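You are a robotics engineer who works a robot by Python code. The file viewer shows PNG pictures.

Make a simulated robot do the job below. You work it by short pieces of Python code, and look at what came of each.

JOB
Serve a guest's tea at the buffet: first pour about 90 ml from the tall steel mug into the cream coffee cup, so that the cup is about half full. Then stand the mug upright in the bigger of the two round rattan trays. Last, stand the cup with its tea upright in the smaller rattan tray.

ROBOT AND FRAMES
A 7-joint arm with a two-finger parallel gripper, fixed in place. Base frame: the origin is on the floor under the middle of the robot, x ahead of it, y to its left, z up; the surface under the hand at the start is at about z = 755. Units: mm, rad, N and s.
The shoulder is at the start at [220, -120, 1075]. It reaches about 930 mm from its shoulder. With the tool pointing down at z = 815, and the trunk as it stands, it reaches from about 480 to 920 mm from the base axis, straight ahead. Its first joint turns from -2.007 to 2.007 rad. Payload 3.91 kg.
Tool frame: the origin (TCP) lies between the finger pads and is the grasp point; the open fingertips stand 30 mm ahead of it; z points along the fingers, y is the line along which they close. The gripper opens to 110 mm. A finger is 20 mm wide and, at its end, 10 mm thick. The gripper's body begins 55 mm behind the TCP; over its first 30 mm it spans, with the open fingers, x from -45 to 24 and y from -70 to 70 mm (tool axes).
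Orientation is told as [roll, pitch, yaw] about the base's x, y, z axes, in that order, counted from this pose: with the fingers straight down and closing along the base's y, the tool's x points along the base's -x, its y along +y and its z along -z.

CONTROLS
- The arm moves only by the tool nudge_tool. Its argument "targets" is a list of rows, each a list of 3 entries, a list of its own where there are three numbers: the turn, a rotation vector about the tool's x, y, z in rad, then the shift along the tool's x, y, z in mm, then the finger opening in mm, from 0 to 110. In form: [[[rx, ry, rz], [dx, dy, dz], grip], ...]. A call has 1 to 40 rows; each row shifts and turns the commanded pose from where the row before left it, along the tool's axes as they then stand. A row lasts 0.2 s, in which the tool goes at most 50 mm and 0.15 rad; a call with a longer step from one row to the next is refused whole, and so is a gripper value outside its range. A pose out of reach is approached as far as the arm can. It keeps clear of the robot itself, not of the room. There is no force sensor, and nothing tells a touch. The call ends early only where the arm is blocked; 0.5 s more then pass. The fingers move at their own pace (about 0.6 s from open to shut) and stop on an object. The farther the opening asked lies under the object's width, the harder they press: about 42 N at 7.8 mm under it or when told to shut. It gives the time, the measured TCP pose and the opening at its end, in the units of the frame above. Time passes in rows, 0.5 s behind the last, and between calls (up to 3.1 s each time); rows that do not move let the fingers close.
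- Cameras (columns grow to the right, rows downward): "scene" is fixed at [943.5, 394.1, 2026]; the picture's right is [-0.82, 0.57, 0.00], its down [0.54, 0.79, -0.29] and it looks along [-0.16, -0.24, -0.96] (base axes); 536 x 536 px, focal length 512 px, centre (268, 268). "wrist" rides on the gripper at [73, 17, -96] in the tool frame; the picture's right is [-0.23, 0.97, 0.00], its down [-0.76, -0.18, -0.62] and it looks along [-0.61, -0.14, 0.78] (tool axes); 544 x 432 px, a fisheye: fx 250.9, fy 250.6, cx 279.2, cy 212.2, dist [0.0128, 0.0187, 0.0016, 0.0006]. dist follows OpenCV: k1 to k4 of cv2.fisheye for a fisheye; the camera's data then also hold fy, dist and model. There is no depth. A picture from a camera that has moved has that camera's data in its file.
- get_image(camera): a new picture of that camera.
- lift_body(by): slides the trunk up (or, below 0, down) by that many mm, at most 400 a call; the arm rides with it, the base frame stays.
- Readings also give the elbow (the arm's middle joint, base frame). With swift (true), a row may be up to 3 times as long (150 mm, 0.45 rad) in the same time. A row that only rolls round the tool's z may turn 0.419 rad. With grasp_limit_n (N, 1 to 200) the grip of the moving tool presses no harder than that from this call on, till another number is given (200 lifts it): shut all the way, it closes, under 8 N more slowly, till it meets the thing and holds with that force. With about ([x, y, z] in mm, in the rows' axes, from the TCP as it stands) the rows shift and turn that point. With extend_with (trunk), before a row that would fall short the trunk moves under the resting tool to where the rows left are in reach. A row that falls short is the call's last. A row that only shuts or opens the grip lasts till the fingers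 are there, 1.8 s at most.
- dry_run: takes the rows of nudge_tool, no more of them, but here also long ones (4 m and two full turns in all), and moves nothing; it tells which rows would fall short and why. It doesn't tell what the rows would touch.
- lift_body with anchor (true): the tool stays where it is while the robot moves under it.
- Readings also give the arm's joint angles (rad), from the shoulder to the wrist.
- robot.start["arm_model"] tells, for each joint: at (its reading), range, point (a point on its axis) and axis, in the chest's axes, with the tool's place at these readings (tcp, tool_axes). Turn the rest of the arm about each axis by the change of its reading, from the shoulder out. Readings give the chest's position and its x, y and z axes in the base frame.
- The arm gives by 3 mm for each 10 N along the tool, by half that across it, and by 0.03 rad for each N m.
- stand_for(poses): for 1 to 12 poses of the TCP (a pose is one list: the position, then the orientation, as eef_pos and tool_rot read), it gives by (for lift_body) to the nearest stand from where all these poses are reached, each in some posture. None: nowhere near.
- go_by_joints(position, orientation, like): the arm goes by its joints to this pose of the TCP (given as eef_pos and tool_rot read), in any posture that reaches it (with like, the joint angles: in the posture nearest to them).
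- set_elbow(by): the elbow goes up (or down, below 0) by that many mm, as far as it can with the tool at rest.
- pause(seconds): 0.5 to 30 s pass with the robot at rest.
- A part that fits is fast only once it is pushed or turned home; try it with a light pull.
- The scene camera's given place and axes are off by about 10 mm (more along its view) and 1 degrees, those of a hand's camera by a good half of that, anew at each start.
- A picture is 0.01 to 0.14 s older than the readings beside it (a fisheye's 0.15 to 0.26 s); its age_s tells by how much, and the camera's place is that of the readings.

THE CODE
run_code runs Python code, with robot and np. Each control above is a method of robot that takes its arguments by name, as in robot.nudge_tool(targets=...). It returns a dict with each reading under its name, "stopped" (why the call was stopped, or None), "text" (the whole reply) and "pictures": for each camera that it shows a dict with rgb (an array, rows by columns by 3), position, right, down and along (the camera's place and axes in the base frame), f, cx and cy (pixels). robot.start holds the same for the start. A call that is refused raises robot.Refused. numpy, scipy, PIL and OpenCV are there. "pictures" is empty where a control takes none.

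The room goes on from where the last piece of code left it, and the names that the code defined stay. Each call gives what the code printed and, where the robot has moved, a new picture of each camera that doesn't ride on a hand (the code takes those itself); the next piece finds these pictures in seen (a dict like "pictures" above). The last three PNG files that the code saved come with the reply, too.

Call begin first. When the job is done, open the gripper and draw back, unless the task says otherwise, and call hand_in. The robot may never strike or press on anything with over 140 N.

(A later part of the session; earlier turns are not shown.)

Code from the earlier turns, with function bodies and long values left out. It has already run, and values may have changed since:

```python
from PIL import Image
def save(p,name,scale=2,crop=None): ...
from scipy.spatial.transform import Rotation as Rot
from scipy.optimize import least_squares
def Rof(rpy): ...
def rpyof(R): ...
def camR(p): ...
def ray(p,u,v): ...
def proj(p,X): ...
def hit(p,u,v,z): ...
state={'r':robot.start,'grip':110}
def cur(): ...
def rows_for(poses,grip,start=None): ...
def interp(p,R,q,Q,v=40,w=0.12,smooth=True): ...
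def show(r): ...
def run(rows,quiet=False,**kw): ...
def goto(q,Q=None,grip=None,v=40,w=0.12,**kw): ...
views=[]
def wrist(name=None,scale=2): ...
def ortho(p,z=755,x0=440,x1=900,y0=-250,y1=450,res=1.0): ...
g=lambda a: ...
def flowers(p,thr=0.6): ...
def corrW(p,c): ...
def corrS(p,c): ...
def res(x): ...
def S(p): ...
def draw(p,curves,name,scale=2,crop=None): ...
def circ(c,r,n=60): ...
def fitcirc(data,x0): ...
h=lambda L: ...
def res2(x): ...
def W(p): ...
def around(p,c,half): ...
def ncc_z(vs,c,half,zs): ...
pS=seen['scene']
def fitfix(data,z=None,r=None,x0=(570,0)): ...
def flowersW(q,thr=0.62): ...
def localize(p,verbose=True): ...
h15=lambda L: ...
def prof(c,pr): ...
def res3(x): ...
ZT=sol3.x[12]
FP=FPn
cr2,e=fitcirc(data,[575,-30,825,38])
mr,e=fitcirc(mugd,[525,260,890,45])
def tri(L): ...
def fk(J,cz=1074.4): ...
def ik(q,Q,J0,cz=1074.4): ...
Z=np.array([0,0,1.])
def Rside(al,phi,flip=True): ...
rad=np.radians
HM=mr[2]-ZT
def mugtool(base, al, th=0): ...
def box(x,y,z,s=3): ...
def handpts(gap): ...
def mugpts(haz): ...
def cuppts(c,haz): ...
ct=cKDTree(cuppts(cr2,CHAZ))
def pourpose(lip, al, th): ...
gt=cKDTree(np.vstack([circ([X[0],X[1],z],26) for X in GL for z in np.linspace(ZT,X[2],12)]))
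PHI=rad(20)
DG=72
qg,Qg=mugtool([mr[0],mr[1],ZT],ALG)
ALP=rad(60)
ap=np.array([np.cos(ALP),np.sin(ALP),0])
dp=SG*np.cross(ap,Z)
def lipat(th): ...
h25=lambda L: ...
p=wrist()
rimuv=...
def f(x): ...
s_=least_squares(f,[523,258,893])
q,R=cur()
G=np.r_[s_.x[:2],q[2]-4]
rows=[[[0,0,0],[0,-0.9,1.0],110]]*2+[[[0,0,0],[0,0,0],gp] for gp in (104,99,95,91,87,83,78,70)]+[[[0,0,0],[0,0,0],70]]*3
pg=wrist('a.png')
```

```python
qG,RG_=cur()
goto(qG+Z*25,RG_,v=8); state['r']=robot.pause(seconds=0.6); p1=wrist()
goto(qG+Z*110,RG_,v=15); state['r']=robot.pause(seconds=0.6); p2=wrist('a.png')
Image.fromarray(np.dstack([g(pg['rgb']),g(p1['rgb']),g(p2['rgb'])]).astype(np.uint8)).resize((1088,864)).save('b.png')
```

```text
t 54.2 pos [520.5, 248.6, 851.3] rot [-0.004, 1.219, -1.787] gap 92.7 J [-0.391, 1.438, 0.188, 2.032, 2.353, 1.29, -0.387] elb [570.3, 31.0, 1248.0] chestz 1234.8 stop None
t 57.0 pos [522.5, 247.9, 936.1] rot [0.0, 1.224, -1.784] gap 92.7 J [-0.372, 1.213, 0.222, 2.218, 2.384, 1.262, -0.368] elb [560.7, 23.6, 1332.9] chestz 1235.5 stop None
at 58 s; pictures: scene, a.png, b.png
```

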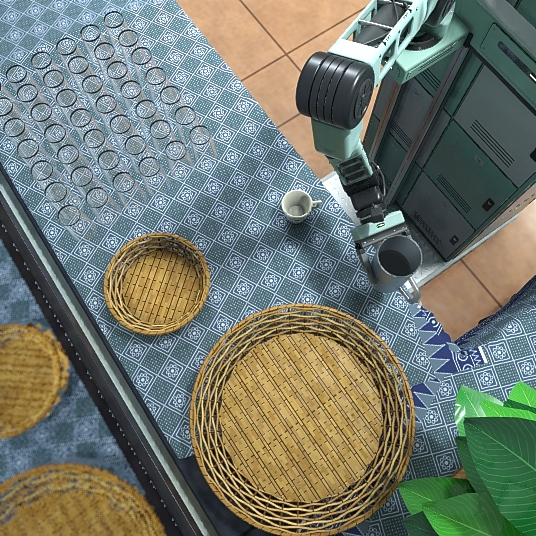

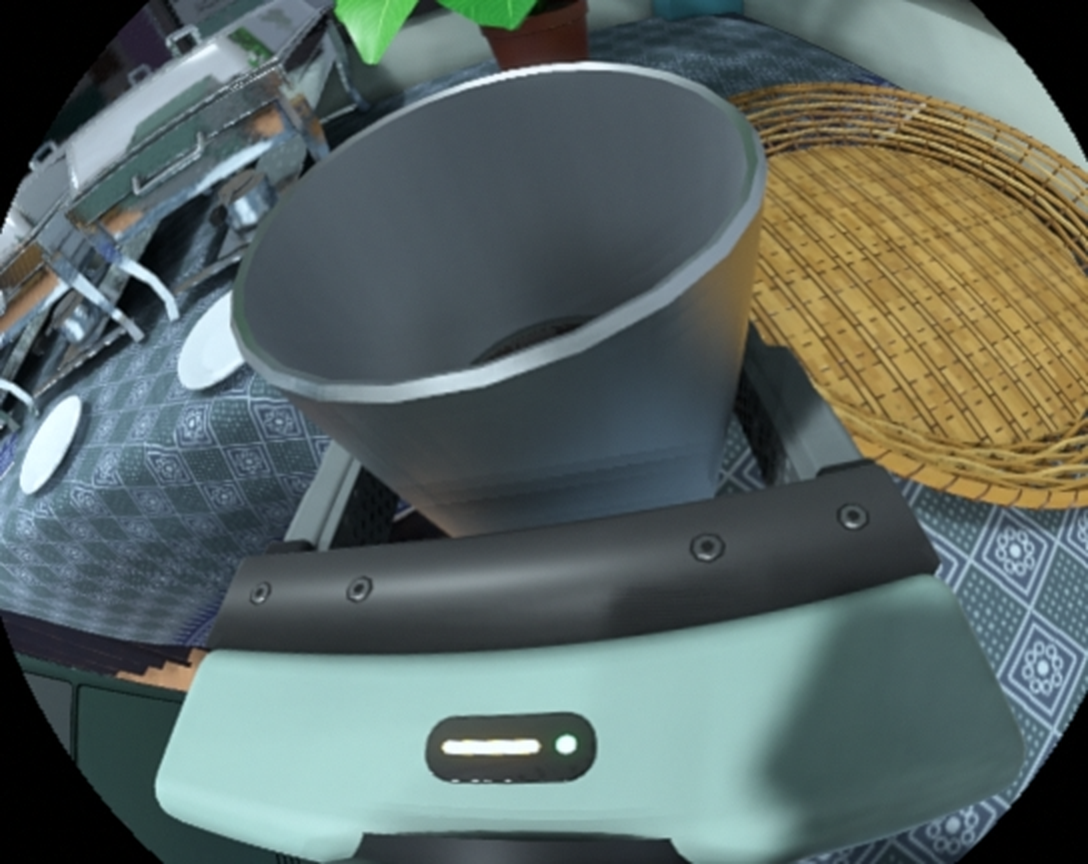

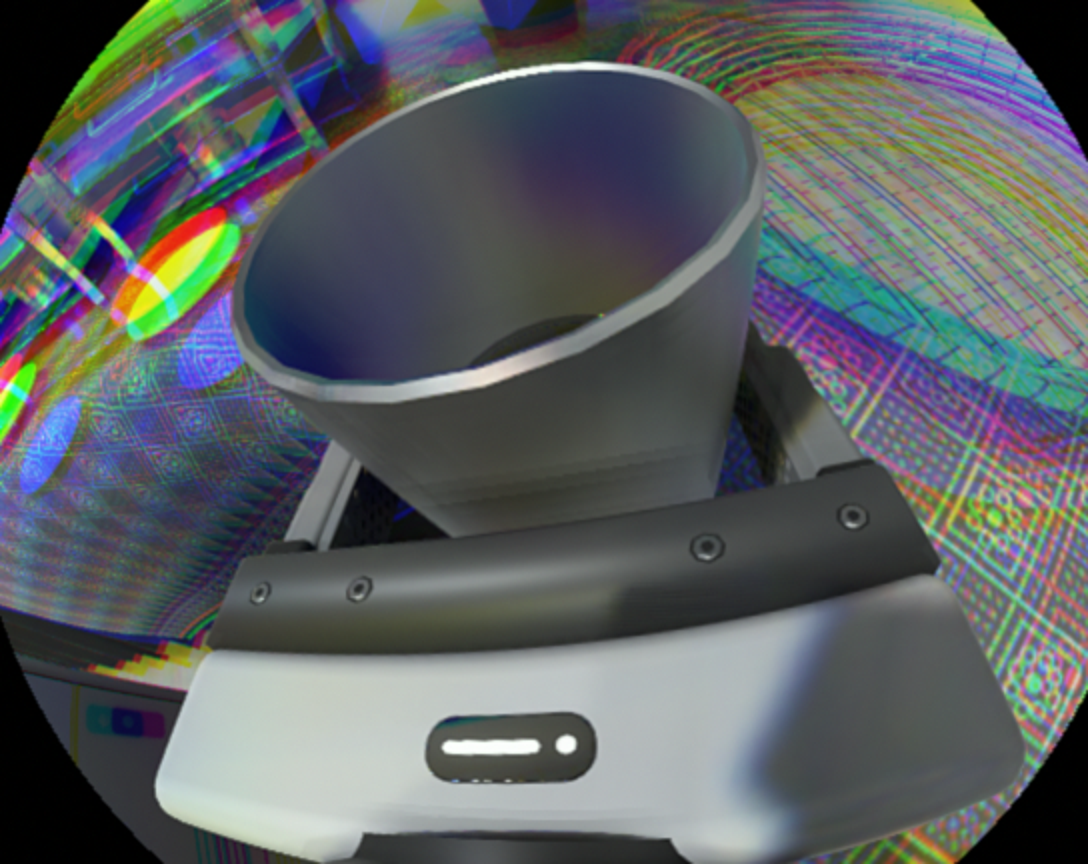

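```python
rimuv2=h([(232,318),(262,378),(300,395),(385,402),(490,385),(580,350),(680,295),(745,230),(767,160),(745,110),(690,76),(600,62),(460,84),(350,135)])
rimin=h([(244,300),(270,358),(385,385),(485,364),(570,333),(660,284),(725,225),(747,165),(690,84),(600,69),(460,92)])
q_=W(pg)
def f(x): return np.r_[[np.hypot(*(hit(q_,u,v,x[2])[:2]-x[:2]))-47.6 for u,v in rimuv2],[np.hypot(*(hit(q_,u,v,x[2])[:2]-x[:2]))-x[3] for u,v in rimin]]
s_=least_squares(f,[523,258,893,45],loss='soft_l1'); print(s_.x,s_.fun.round(1))
RC_T=RG_.T@(s_.x[:3]-qG); U_T=RG_.T@Z; print('rim centre',RC_T,'up',U_T, 'TCP above rim',qG[2]-s_.x[2])
v_=W(views[-5]); print(v_['tcp'])
cvs=[circ([524.5,259,754+z],r,120) for z,r in ((0,41),(20,44),(45,45.5),(70,46.5),(100,47),(141,47.6))]
draw(v_,cvs,'a.png',4,(130,0,380,270))
def vol(th,rin,head=0,H=141,zb=3):
    zs=np.linspace(zb,H,400); r=rin(zs); t=np.tan(th)
    # liquid where x > x0 ; x toward the lip
    x0=rin(H)-((H-zs)+head/np.cos(th))/t
    c=np.clip(x0/r,-1,1); A=r*r*(np.arccos(c)-c*np.sqrt(1-c*c)); return np.trapezoid(A,zs)/1000
for nm,rin in (('cone',lambda z: 40.5+4.7*z/141),('round',lambda z: np.interp(z,[0,20,57,141],[38.5,41.5,43.3,45.2]))):
    zs=np.linspace(3,57,100); V0=np.trapezoid(np.pi*rin(zs)**2,zs)/1000
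    print(nm,round(V0),[(t,round(V0-vol(rad(t),rin))) for t in range(62,80,2)])
```

```text
[526.0166 258.0699 893.8548  44.4402] [-0.9 -0.1 -0.1 -0.1  0.1 -0.2 -0.2 -0.5 -0.6 -0.   0.5  0.1  0.6  2.2 -0.5  0.2  0.8  0.4  0.3  0.2  0.1 -0.3  0.7 -1.2 -2.7]
rim centre [ 65.7823   2.4051 -13.5315] up [ 0.9401 -0.0003 -0.3408] TCP above rim -66.45475560501552
[509.6 199.9 830.6]
cone 292 [(62, -13), (64, 19), (66, 51), (68, 82), (70, 111), (72, 139), (74, 166), (76, 191), (78, 215)]
round 295 [(62, -15), (64, 17), (66, 49), (68, 80), (70, 110), (72, 139), (74, 166), (76, 191), (78, 215)]
at 58 s; pictures: a.png
```

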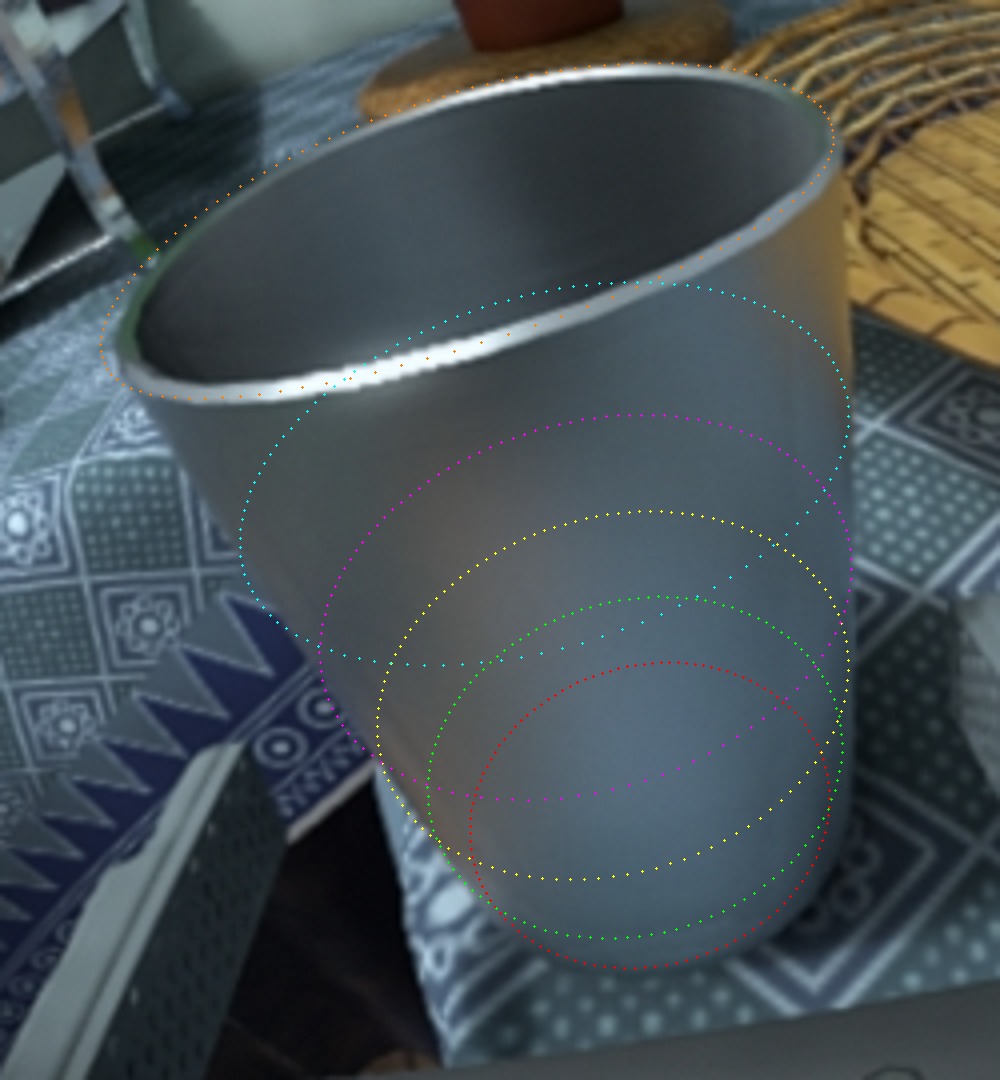

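```python
RC_T=np.array([66.3,1.0,-13.0]); LIP_T=RC_T+np.array([0,-47,0])
def mugcloud():
    P=[circ([0,0,z],np.interp(z,[0,12,141],[42,46,47.6]),90) for z in np.linspace(0,141,48)]
    hb=box((45,93),(-6,6),(40,128),4)@Rot.from_euler('z',rad(83)).as_matrix().T
    return (np.vstack(P+[hb])-[0,0,141])@RG_+RC_T
mugT=mugcloud(); HP=handpts(93)
def pp(th,lip=None):
    if lip is None: lip=lipat(th)
    Q=Rot.from_rotvec(-ap*rad(th)).as_matrix()@Rside(ALP,PHI)
    return lip-Q@LIP_T,Q
CUP=cr2[:3].copy()
def lipat(th): 
    return CUP+Z*np.interp(th,[0,30,45,55,62,75],[185,115,70,40,29,24])-np.interp(th,[0,30,55],[40,30,10])*dp
def clear(q,Q):
    X=np.vstack([q+mugT@Q.T,q+HP@Q.T]); return round(ct.query(X)[0].min()),round(X[:,2].min()-ZT),round(gt.query(X)[0].min())
print([(t,clear(*pp(t))) for t in (0,10,20,30,40,45,50,55,60,62,66,70,75)])
path=interp(*cur(),*pp(0),v=18,w=0.06); print(len(path),min(clear(*x) for x in path[::2]))
run(rows_for(path,70))
def tilt_path(t0,t1,rate):  # deg per row, smooth
    n=max(2,int(np.ceil(1.5*abs(t1-t0)/rate))); s=np.linspace(0,1,n+1)[1:]; s=s*s*(3-2*s)
    return [pp(t0+(t1-t0)*k) for k in s]
run(rows_for(tilt_path(0,45,3.5),70)); TH=45
state['r']=robot.pause(seconds=1.0); p=wrist()
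q,R=cur(); print('lip',q+R@LIP_T,lipat(45),'tilt',np.degrees(np.arccos((R@U_T)[2])))
draw(W(p),[circ(CUP,40,90),[q+R@LIP_T],FP],'a.png',2.5);
```

```text
[(0, (44, 112, 106)), (10, (35, 92, 103)), (20, (42, 76, 102)), (30, (43, 63, 104)), (40, (25, 48, 103)), (45, (17, 42, 104)), (50, (9, 36, 106)), (55, (8, 31, 110)), (60, (12, 29, 114)), (62, (12, 28, 116)), (66, (13, 31, 121)), (70, (14, 34, 126)), (75, (15, 38, 131))]
30 (43, 111, 159)
t 63.8 pos [648.4, -77.7, 940.2] rot [0.015, 1.222, -2.071] gap 92.7 J [0.164, 1.187, -0.199, 2.122, 1.859, 1.443, -0.11] elb [580.0, -186.4, 1345.7] chestz 1237.1 stop None
t 68.1 pos [656.0, -85.2, 874.2] rot [1.241, 0.728, -1.001] gap 92.7 J [0.138, 1.435, -0.183, 2.039, 2.166, 1.66, -0.986] elb [601.2, -179.5, 1252.1] chestz 1237.2 stop None
lip [592.49   -36.2733 889.0687] [592.9096 -35.6642 890.2131] tilt 44.952277523715324
at 69 s; pictures: scene, a.png
```

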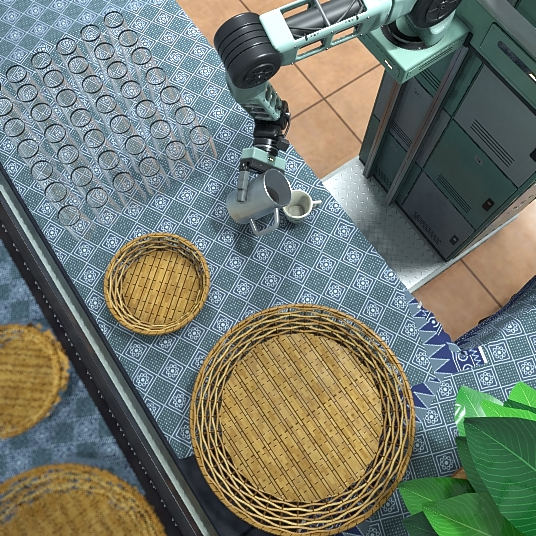

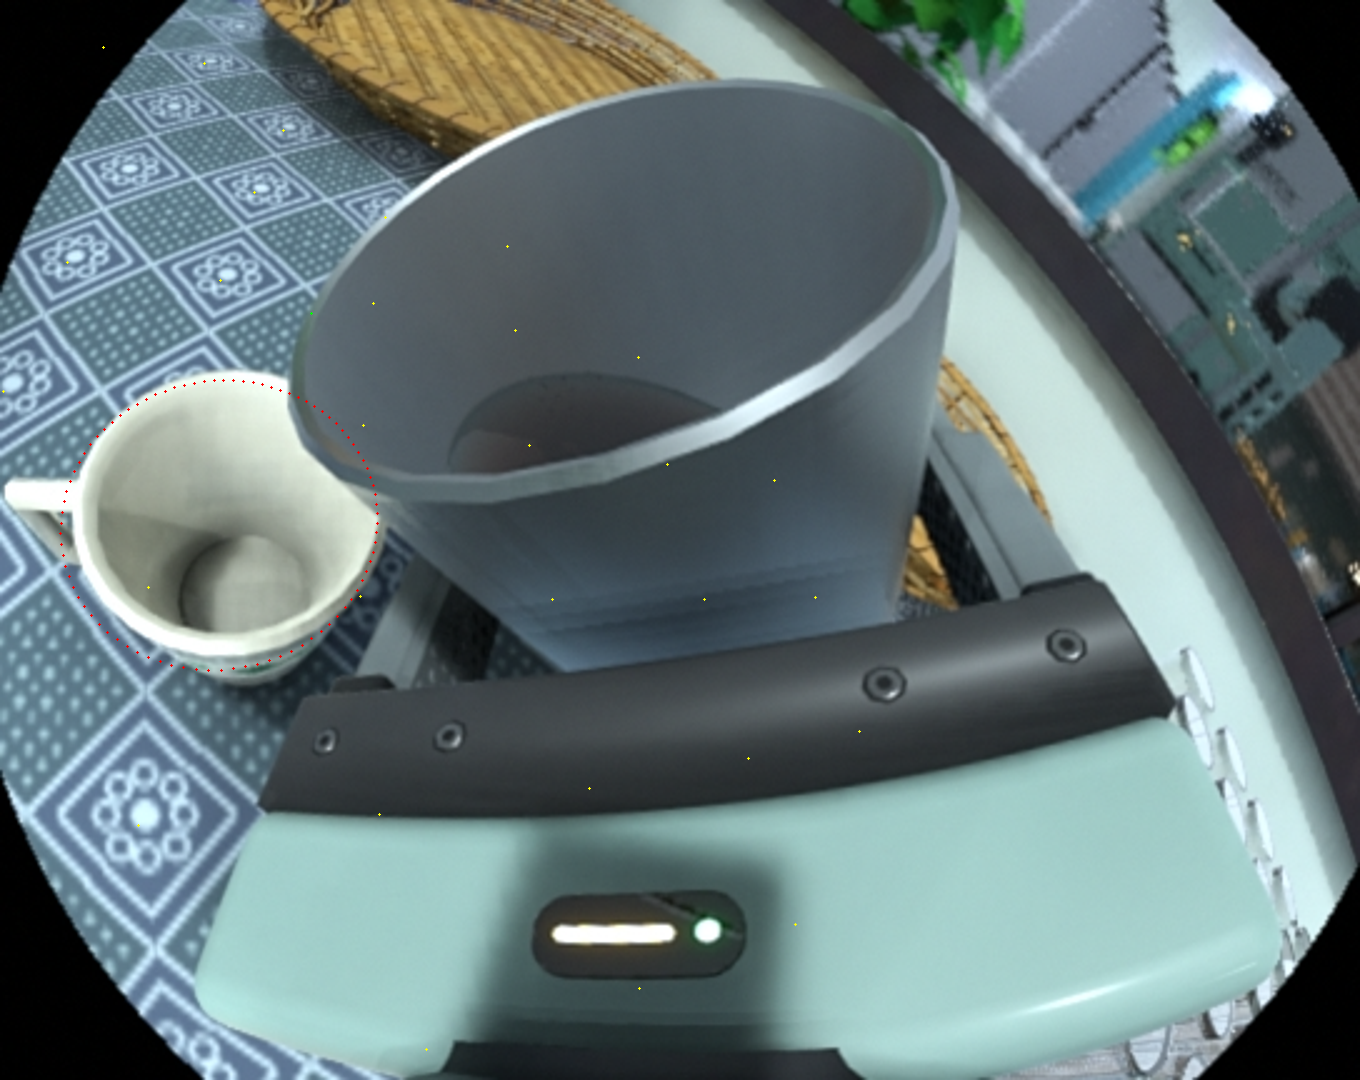

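```python
def cup_rel(p,rim):
    q_=W(p)
    def f(x): return np.array([np.hypot(*(hit(q_,u,v,x[2])[:2]-x[:2]))-40 for u,v in rim])
    s_=least_squares(f,CUP); return s_.x,s_.fun.round(1)
print(cup_rel(p,h25([(73,520),(100,437),(160,385),(230,369),(382,520),(345,603),(280,647),(210,657),(120,620)])))
q_=localize(p)
pth=tilt_path(45,58,2)
run(rows_for(pth,70)); TH=58
state['r']=robot.pause(seconds=1.0); p=wrist()
q,R=cur(); print('lip',q+R@LIP_T,lipat(58),'tilt',np.degrees(np.arccos((R@U_T)[2])))
lip=q+R@LIP_T
draw(W(p),[circ(CUP,40,90),[lip-Z*k for k in range(0,90,3)],FP],'a.png',2.5);
ss=robot.get_image(camera='scene')['pictures']['scene']
draw(S(ss),[circ(CUP,40,90),[lip-Z*k for k in range(0,90,3)]],'b.png',8,(220,150,340,250));
```

```text
(array([580.3216, -24.4152, 821.0318]), array([-0.6, -0.6,  0.4,  0.6, -0.8, -0.1,  0.4,  0.5,  0.1]))
6 [-0.8795 -1.4618 -2.5405  0.0041 -0.0008  0.0005] 0.08665927028923193
t 71.5 pos [651.8, -81.6, 859.6] rot [1.356, 0.52, -0.932] gap 92.7 J [0.166, 1.485, -0.138, 2.032, 2.196, 1.721, -1.26] elb [596.3, -189.8, 1225.4] chestz 1228.0 stop None
lip [587.0637 -31.8555 855.784 ] [585.9814 -31.6642 855.4988] tilt 57.94189096956108
at 73 s; pictures: scene, a.png, b.png
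```

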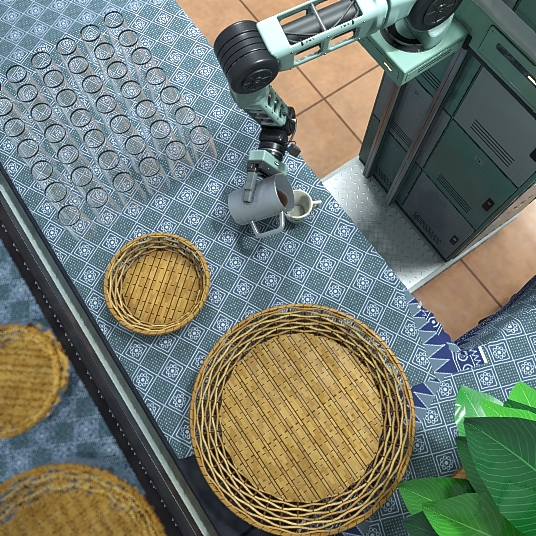

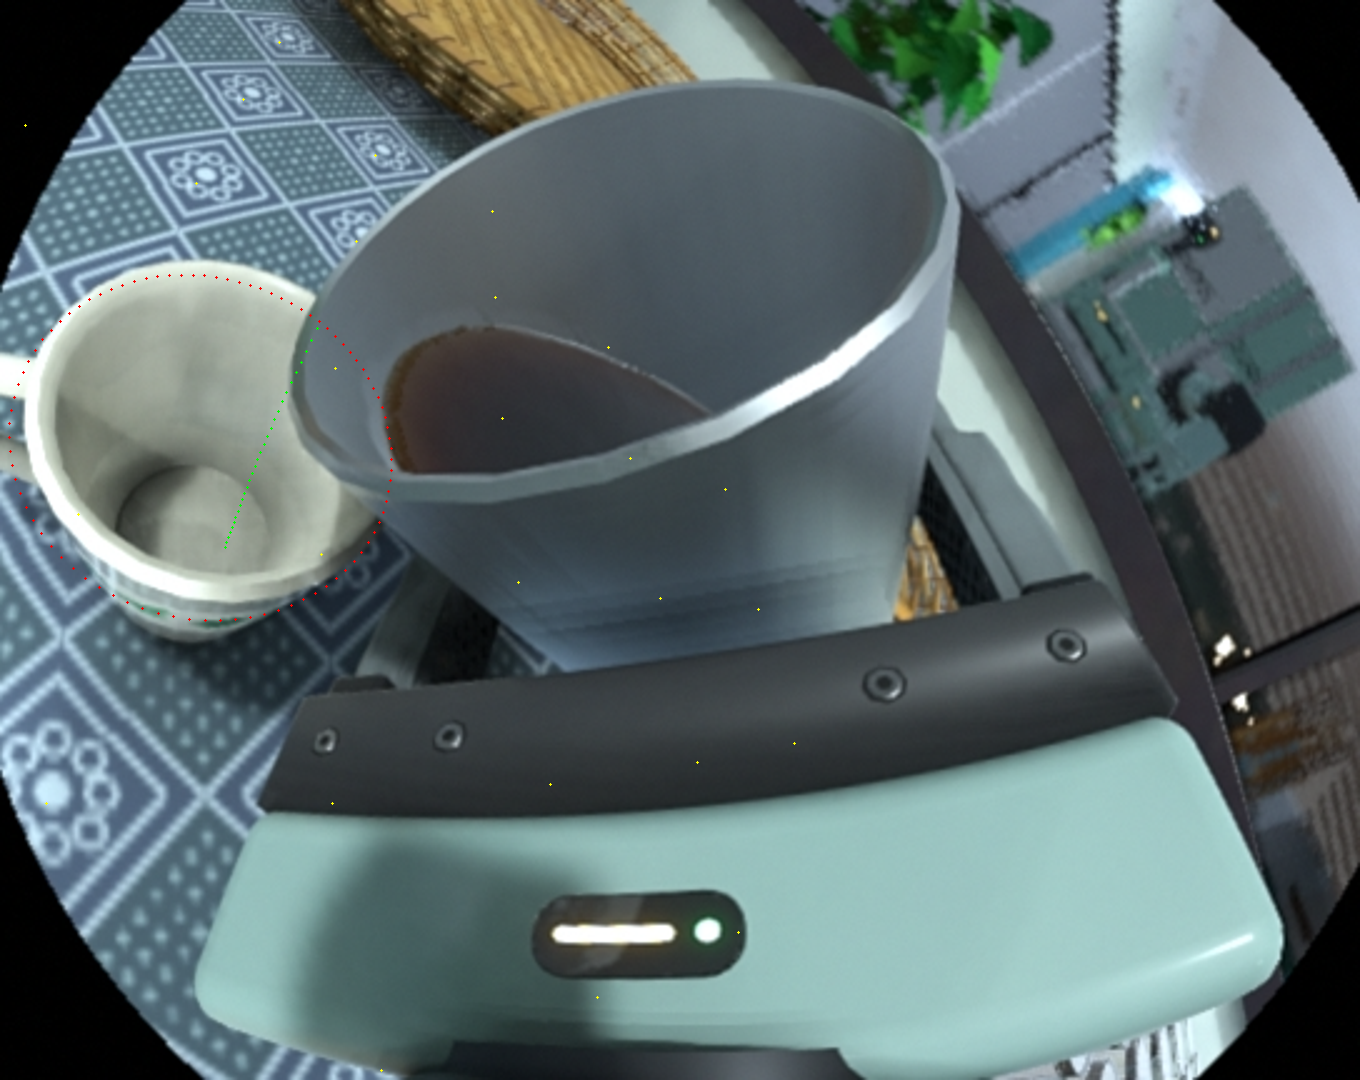

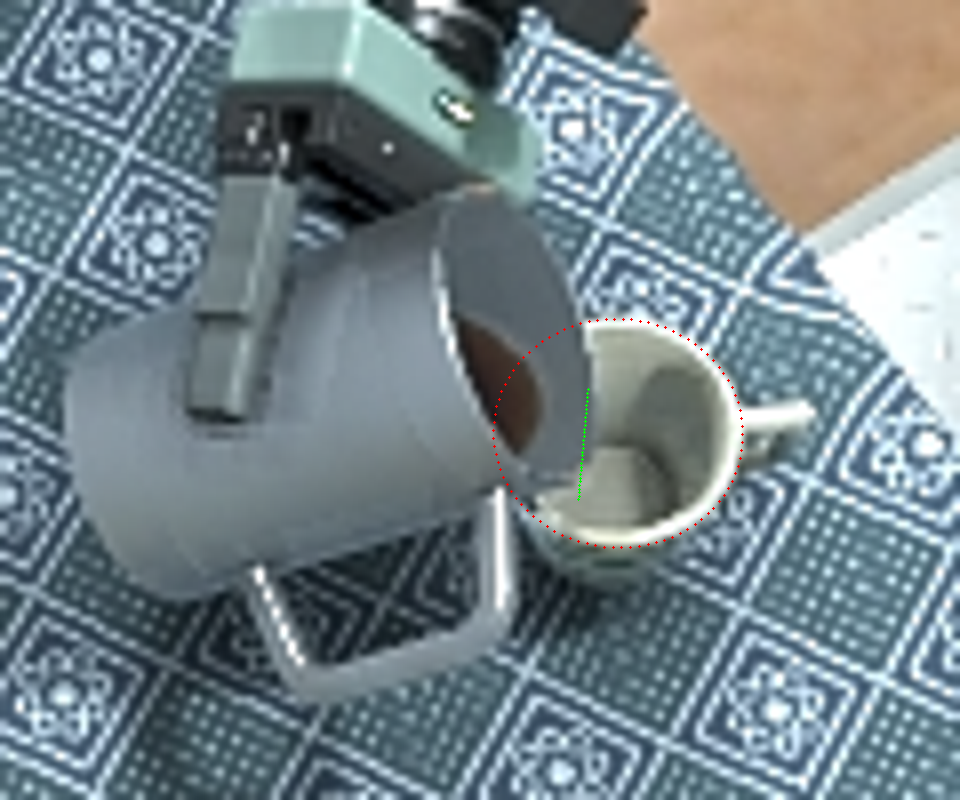

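```python
def mug_level(p,uvs,rin=lambda z:43.0+1.5*z/141):
    q_=W(p); q,R=p['tcp'],p['R']; c=q+R@RC_T; u=R@U_T; out=[]
    for a,b in uvs:
        d=ray(q_,a,b); ts=np.arange(40,260,0.1); X=q_['position']+ts[:,None]*d
        zz=(X-c)@u; rr=np.linalg.norm(X-c-zz[:,None]*u,axis=1); ins=(rr<rin(141+zz))&(zz<0)
        if not ins.any(): out.append((np.nan,np.nan)); continue
        k=np.where(ins)[0][-1]; out.append((X[k,2]-(c+R@np.array([0,-44.5,0]))[2],zz[k]))
    return np.array(out)
print(mug_level(p,h25([(396,465),(384,410),(395,365),(430,335),(480,326),(540,331),(600,350),(660,382),(705,410)])).round(1).T)
rin=lambda z: np.interp(z,[0,12,141],[39,42.8,44.5])
print([(hd,round(vol(rad(58),rin,hd))) for hd in (0,-6,-8,-10,-12,-14)])
zs=np.linspace(3,57,100); print(np.trapezoid(np.pi*rin(zs)**2,zs)/1000)
print([(t,round(vol(rad(t),rin))) for t in np.arange(60,74,1)])
```

```text
[[-10.6  -9.4  -8.3  -7.5  -6.8  -5.9  -5.3  -5.7  -5.4]
 [-23.1 -18.2 -16.9 -20.2 -28.1 -39.6 -53.8 -71.5 -85.9]]
[(0, 392), (-6, 326), (-8, 305), (-10, 285), (-12, 265), (-14, 245)]
310.9938733583772
[(np.int64(60), 359), (np.int64(61), 342), (np.int64(62), 326), (np.int64(63), 309), (np.int64(64), 293), (np.int64(65), 276), (np.int64(66), 260), (np.int64(67), 244), (np.int64(68), 229), (np.int64(69), 213), (np.int64(70), 198), (np.int64(71), 184), (np.int64(72), 169), (np.int64(73), 155)]
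at 73 s; pictures: none, as the robot has not moved
```

```python
def tiltrows(t0,t1,rate,hold=0):
    return rows_for(tilt_path(t0,t1,rate),70,start=pp(t0))+[[[0,0,0],[0,0,0],70]]*hold
def tiltnow():
    q,R=cur(); return round(float(np.degrees(np.arccos((R@U_T)[2]))),2),(q+R@LIP_T).round(1)
run(tiltrows(58,61.5,1.5),quiet=True); print(tiltnow())
pa=wrist()
run(tiltrows(61.5,67.5,1.5),quiet=True); print(tiltnow()); pb=wrist(); sb=robot.get_image(camera='scene')['pictures']['scene']
state['r']=robot.pause(seconds=1.0); print(tiltnow()); pc=wrist()
state['r']=robot.pause(seconds=1.0); pd=wrist()
run(tiltrows(67.5,61,3),quiet=True); print(tiltnow()); TH=61
state['r']=robot.pause(seconds=1.5); pe=wrist('b.png',2.5)
crop=lambda p: np.array(Image.fromarray(p['rgb']).crop((0,60,240,290)).resize((720,690),Image.BICUBIC))
Image.fromarray(np.vstack([np.hstack([crop(pa),crop(pb)]),np.hstack([crop(pc),crop(pd)])])).save('a.png')
save(sb,'c.png',8,(220,150,340,250))
```

```text
(61.28, array([586.9, -31.3, 850.6]))
(67.2, array([586.2, -30.8, 848.1]))
(67.15, array([586.2, -30.3, 848.1]))
(60.85, array([586.2, -33.2, 849.8]))
at 80 s; pictures: scene, b.png, a.png, c.png
```

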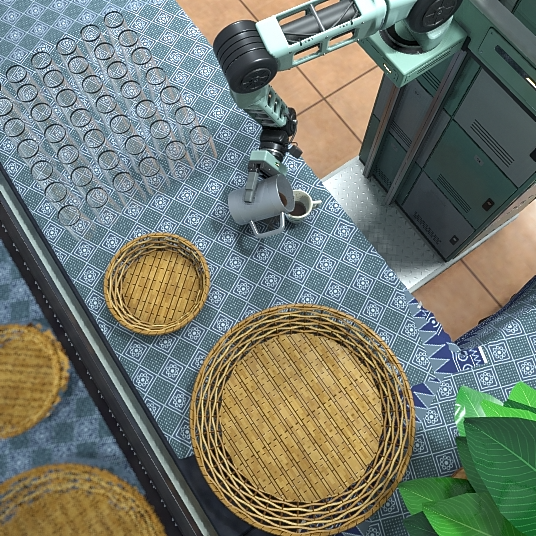

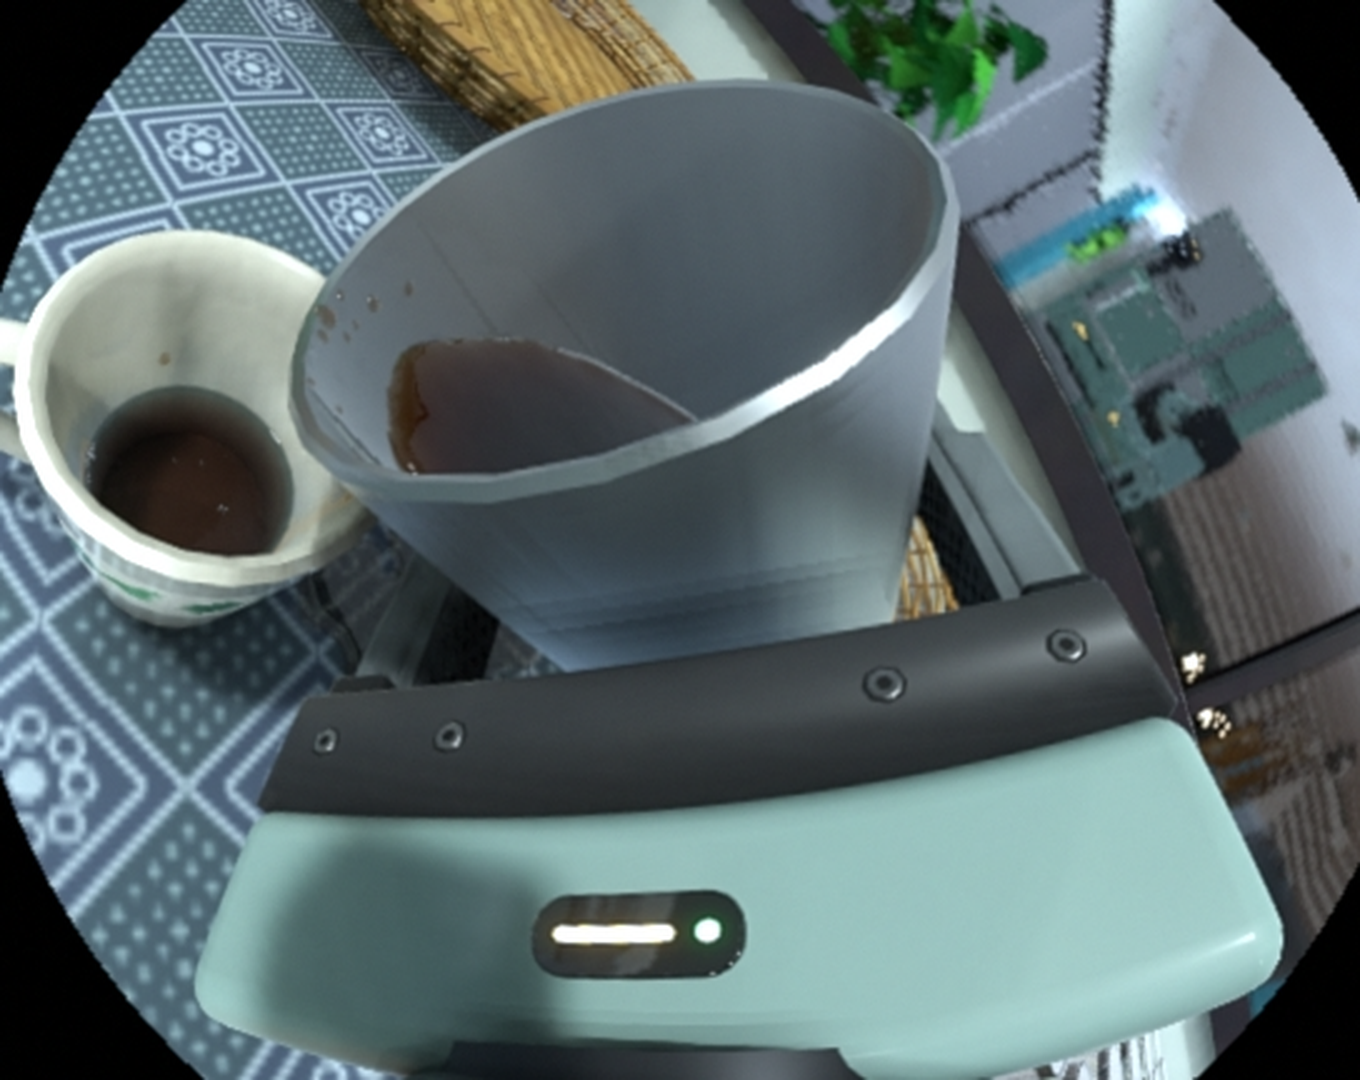

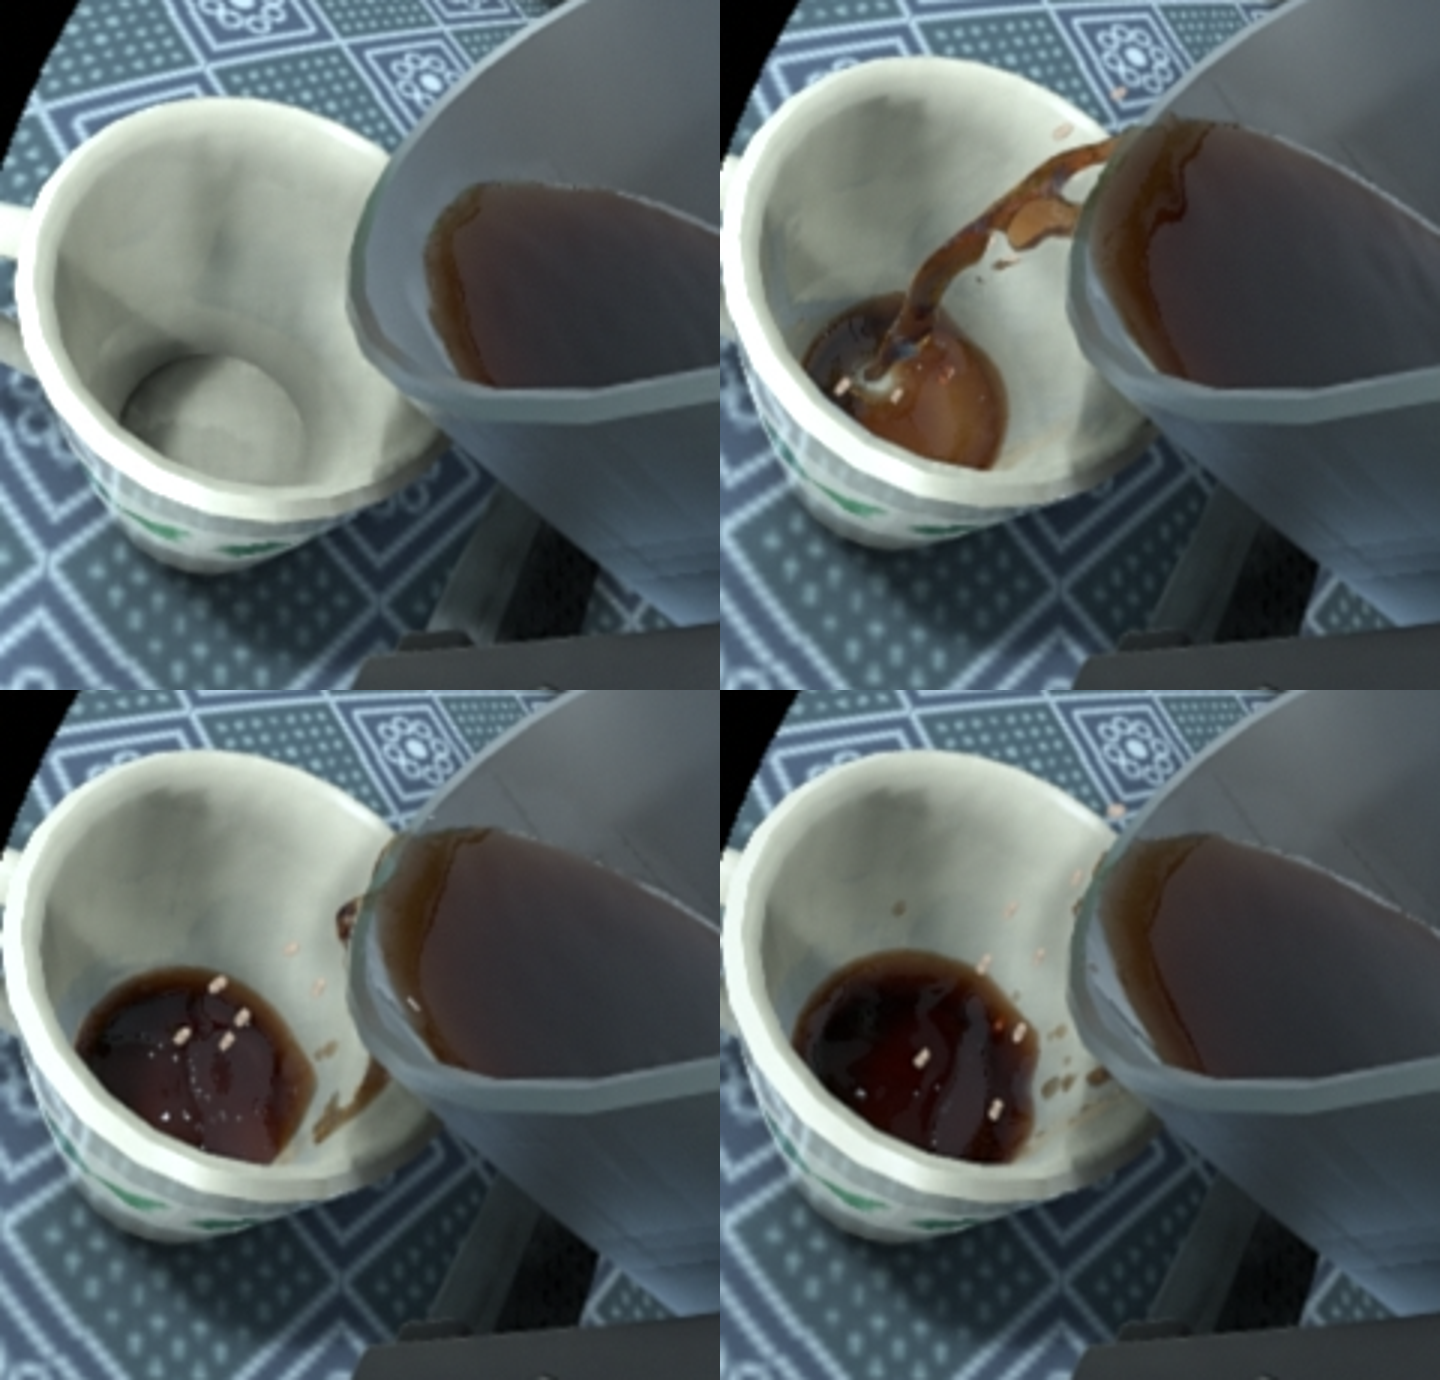

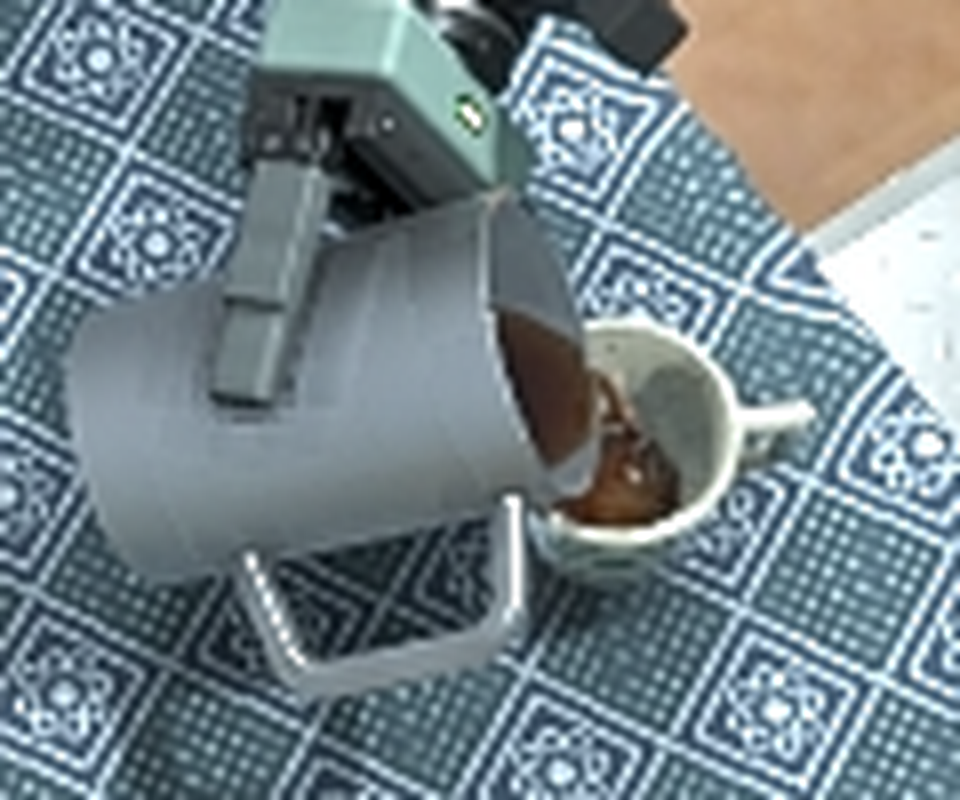

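```python
def enh(p,box_,sc,gam=0.6):
    a=np.array(Image.fromarray(p['rgb']).crop(box_).resize((int((box_[2]-box_[0])*sc),int((box_[3]-box_[1])*sc)),Image.BICUBIC))/255.
    return (np.clip(a*1.6,0,1)**gam*255).astype(np.uint8)
bx=(80,190,260,290)
Image.fromarray(np.vstack([np.hstack([enh(pa,bx,4),enh(pc,bx,4)]),np.hstack([enh(pd,bx,4),enh(pe,bx,4)])])).save('a.png')
se=robot.get_image(camera='scene')['pictures']['scene']
bx=(240,185,325,255)
Image.fromarray(np.hstack([enh(ss,bx,8,0.8),enh(se,bx,8,0.8)])).save('b.png')
def cupvol(depth):
    # depth of surface under rim; inner cone r=36 at rim to 23.6 at 63.5 below
    r=36-12.4*depth/63.5; hh=63.5-depth; return np.pi*hh/3*(23.6**2+23.6*r+r*r)/1000
def cup_level(p,rim,edge):
    c,e=cup_rel(p,rim); q_=W(p); out=[]
    for u,v in edge:
        ds=np.arange(0,64,0.05); X=np.array([hit(q_,u,v,c[2]-d) for d in ds]); err=np.hypot(*(X[:,:2]-c[:2]).T)-(36-12.4*ds/63.5)
        k=np.where(err<0)[0]; out.append(ds[k[-1]] if len(k) else np.nan)
    return c,e,np.array(out)
c,e,dd=cup_level(pe,h25([(15,380),(45,295),(110,243),(190,230),(270,247),(320,275),(30,450),(90,540),(170,580),(250,590),(320,565)]),h25([(110,408),(145,391),(185,385),(230,396),(265,420),(288,460)]))
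print(c,e,dd,[round(cupvol(d)) for d in dd])
print(mug_level(pe,h25([(398,462),(387,415),(392,370),(412,345),(470,338),(540,343),(600,364),(660,396),(695,417)])).round(1).T)
print([(hd,round(vol(rad(60.85),rin,hd))) for hd in (-6,-8,-9,-10,-12)])
```

```text
[581.3499 -26.0801 824.1698] [-0.3 -0.   0.6  0.1 -0.1 -0.2 -0.8  0.4  0.3  0.6 -0.6] [40.8  41.55 41.15 41.   40.75 41.95] [48, 46, 47, 47, 48, 45]
[[-12.4 -10.4  -8.4  -7.2  -7.1  -5.4  -4.5  -4.   -3.2]
 [-27.2 -21.9 -18.9 -19.9 -29.8 -43.3 -58.3 -76.4 -87.7]]
[(-6, 279), (-8, 259), (-9, 249), (-10, 239), (-12, 220)]
at 80 s; pictures: a.png, b.png
```

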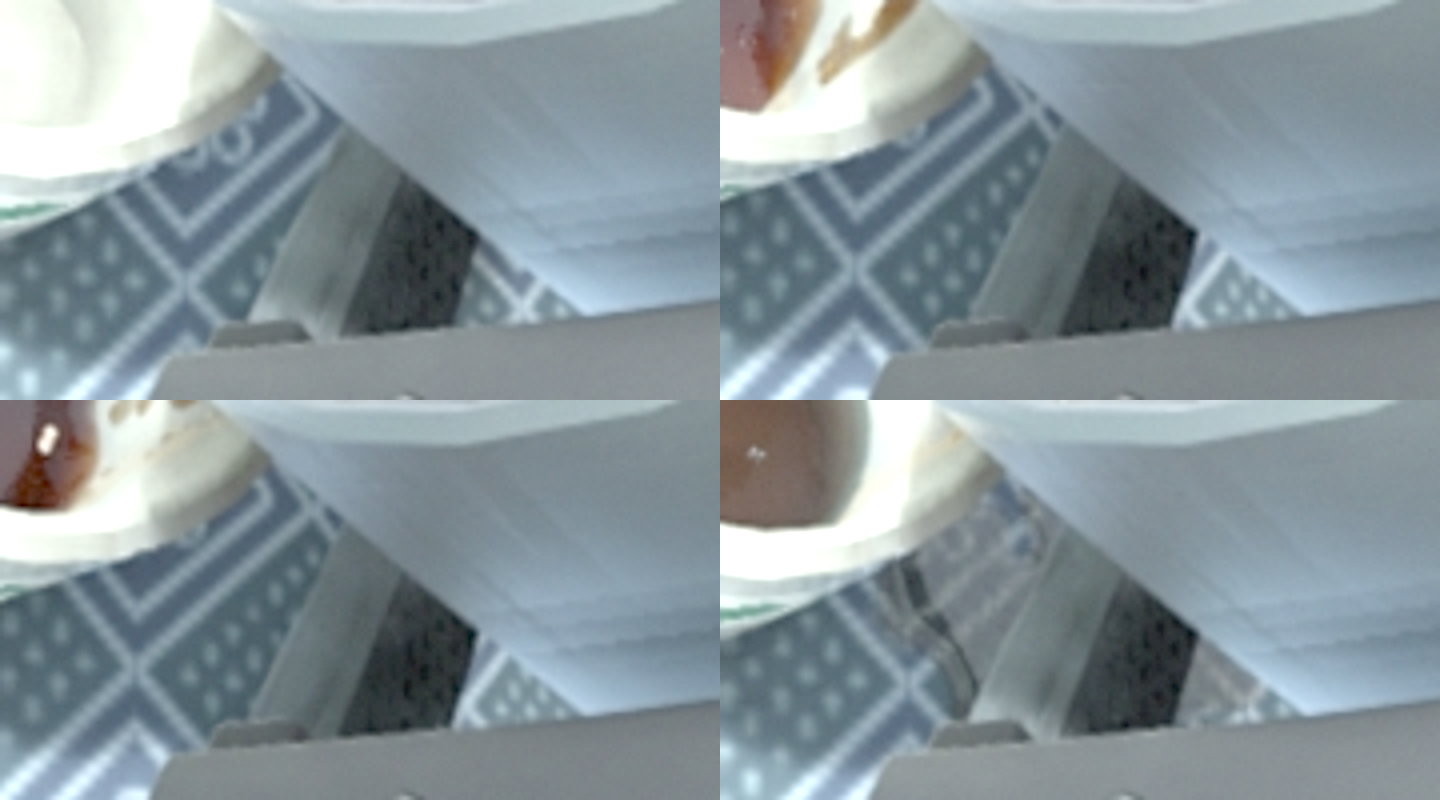

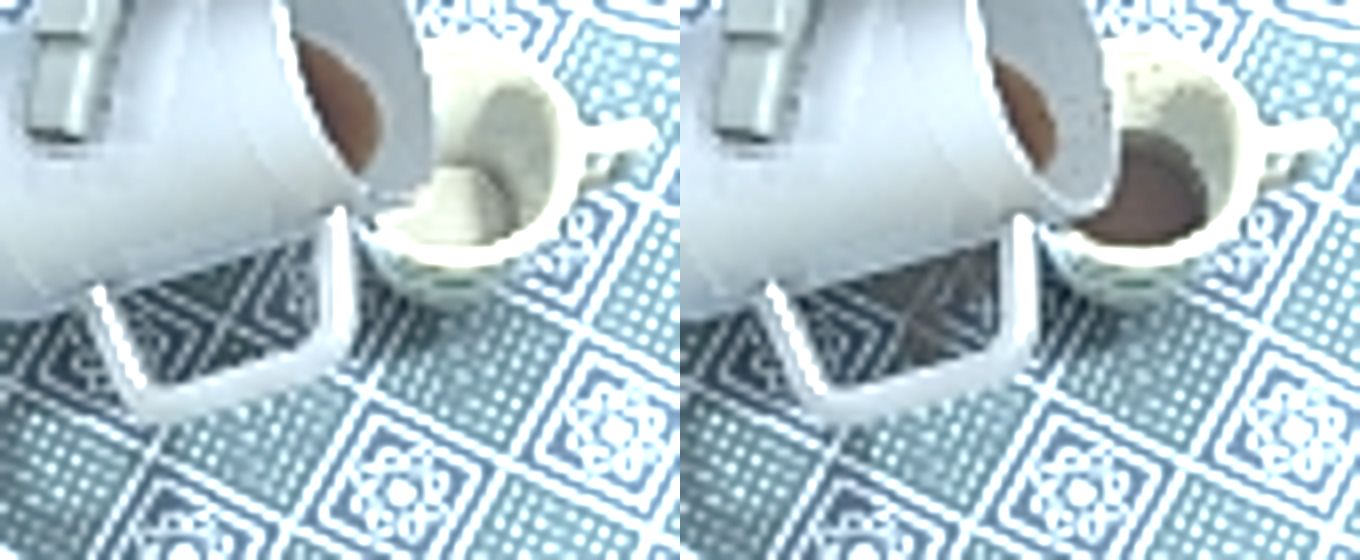

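```python
tgt=pp(50,lipat(50)+Z*60-85*dp)
mid=pp(52,lipat(52)+Z*50)
path=interp(*pp(61),*mid,v=10,w=0.04)+interp(*mid,*tgt,v=12,w=0.04)
print([clear(*x) for x in path[::3]])
run(rows_for(path,70,start=pp(61))); NOM=tgt
state['r']=robot.pause(seconds=1.0); pf=wrist('a.png',2.5)
sf_=robot.get_image(camera='scene')['pictures']['scene']
o1=ortho(S(sf_),ZT,540,740,-150,50,0.33); o2=ortho(localize(pf),ZT,540,740,-150,50,0.33); o0=ortho(S(pS),ZT,540,740,-150,50,0.33)
Image.fromarray(np.hstack([o1,o2])).save('b.png')
```

```text
[(13, 31, 116), (17, 54, 122), (39, 78, 133), (46, 84, 135), (63, 88, 119), (90, 93, 97), (107, 96, 82)]
t 84.2 pos [728.3, -125.8, 926.9] rot [1.286, 0.647, -0.97] gap 92.7 J [0.272, 1.239, -0.113, 1.963, 2.054, 1.468, -0.904] elb [577.6, -222.4, 1310.3] chestz 1224.4 stop None
8 [-1.4039 -2.0815 -0.5353  0.0059  0.0007 -0.0001] 0.08082969056115985
at 85 s; pictures: scene, a.png, b.png
```

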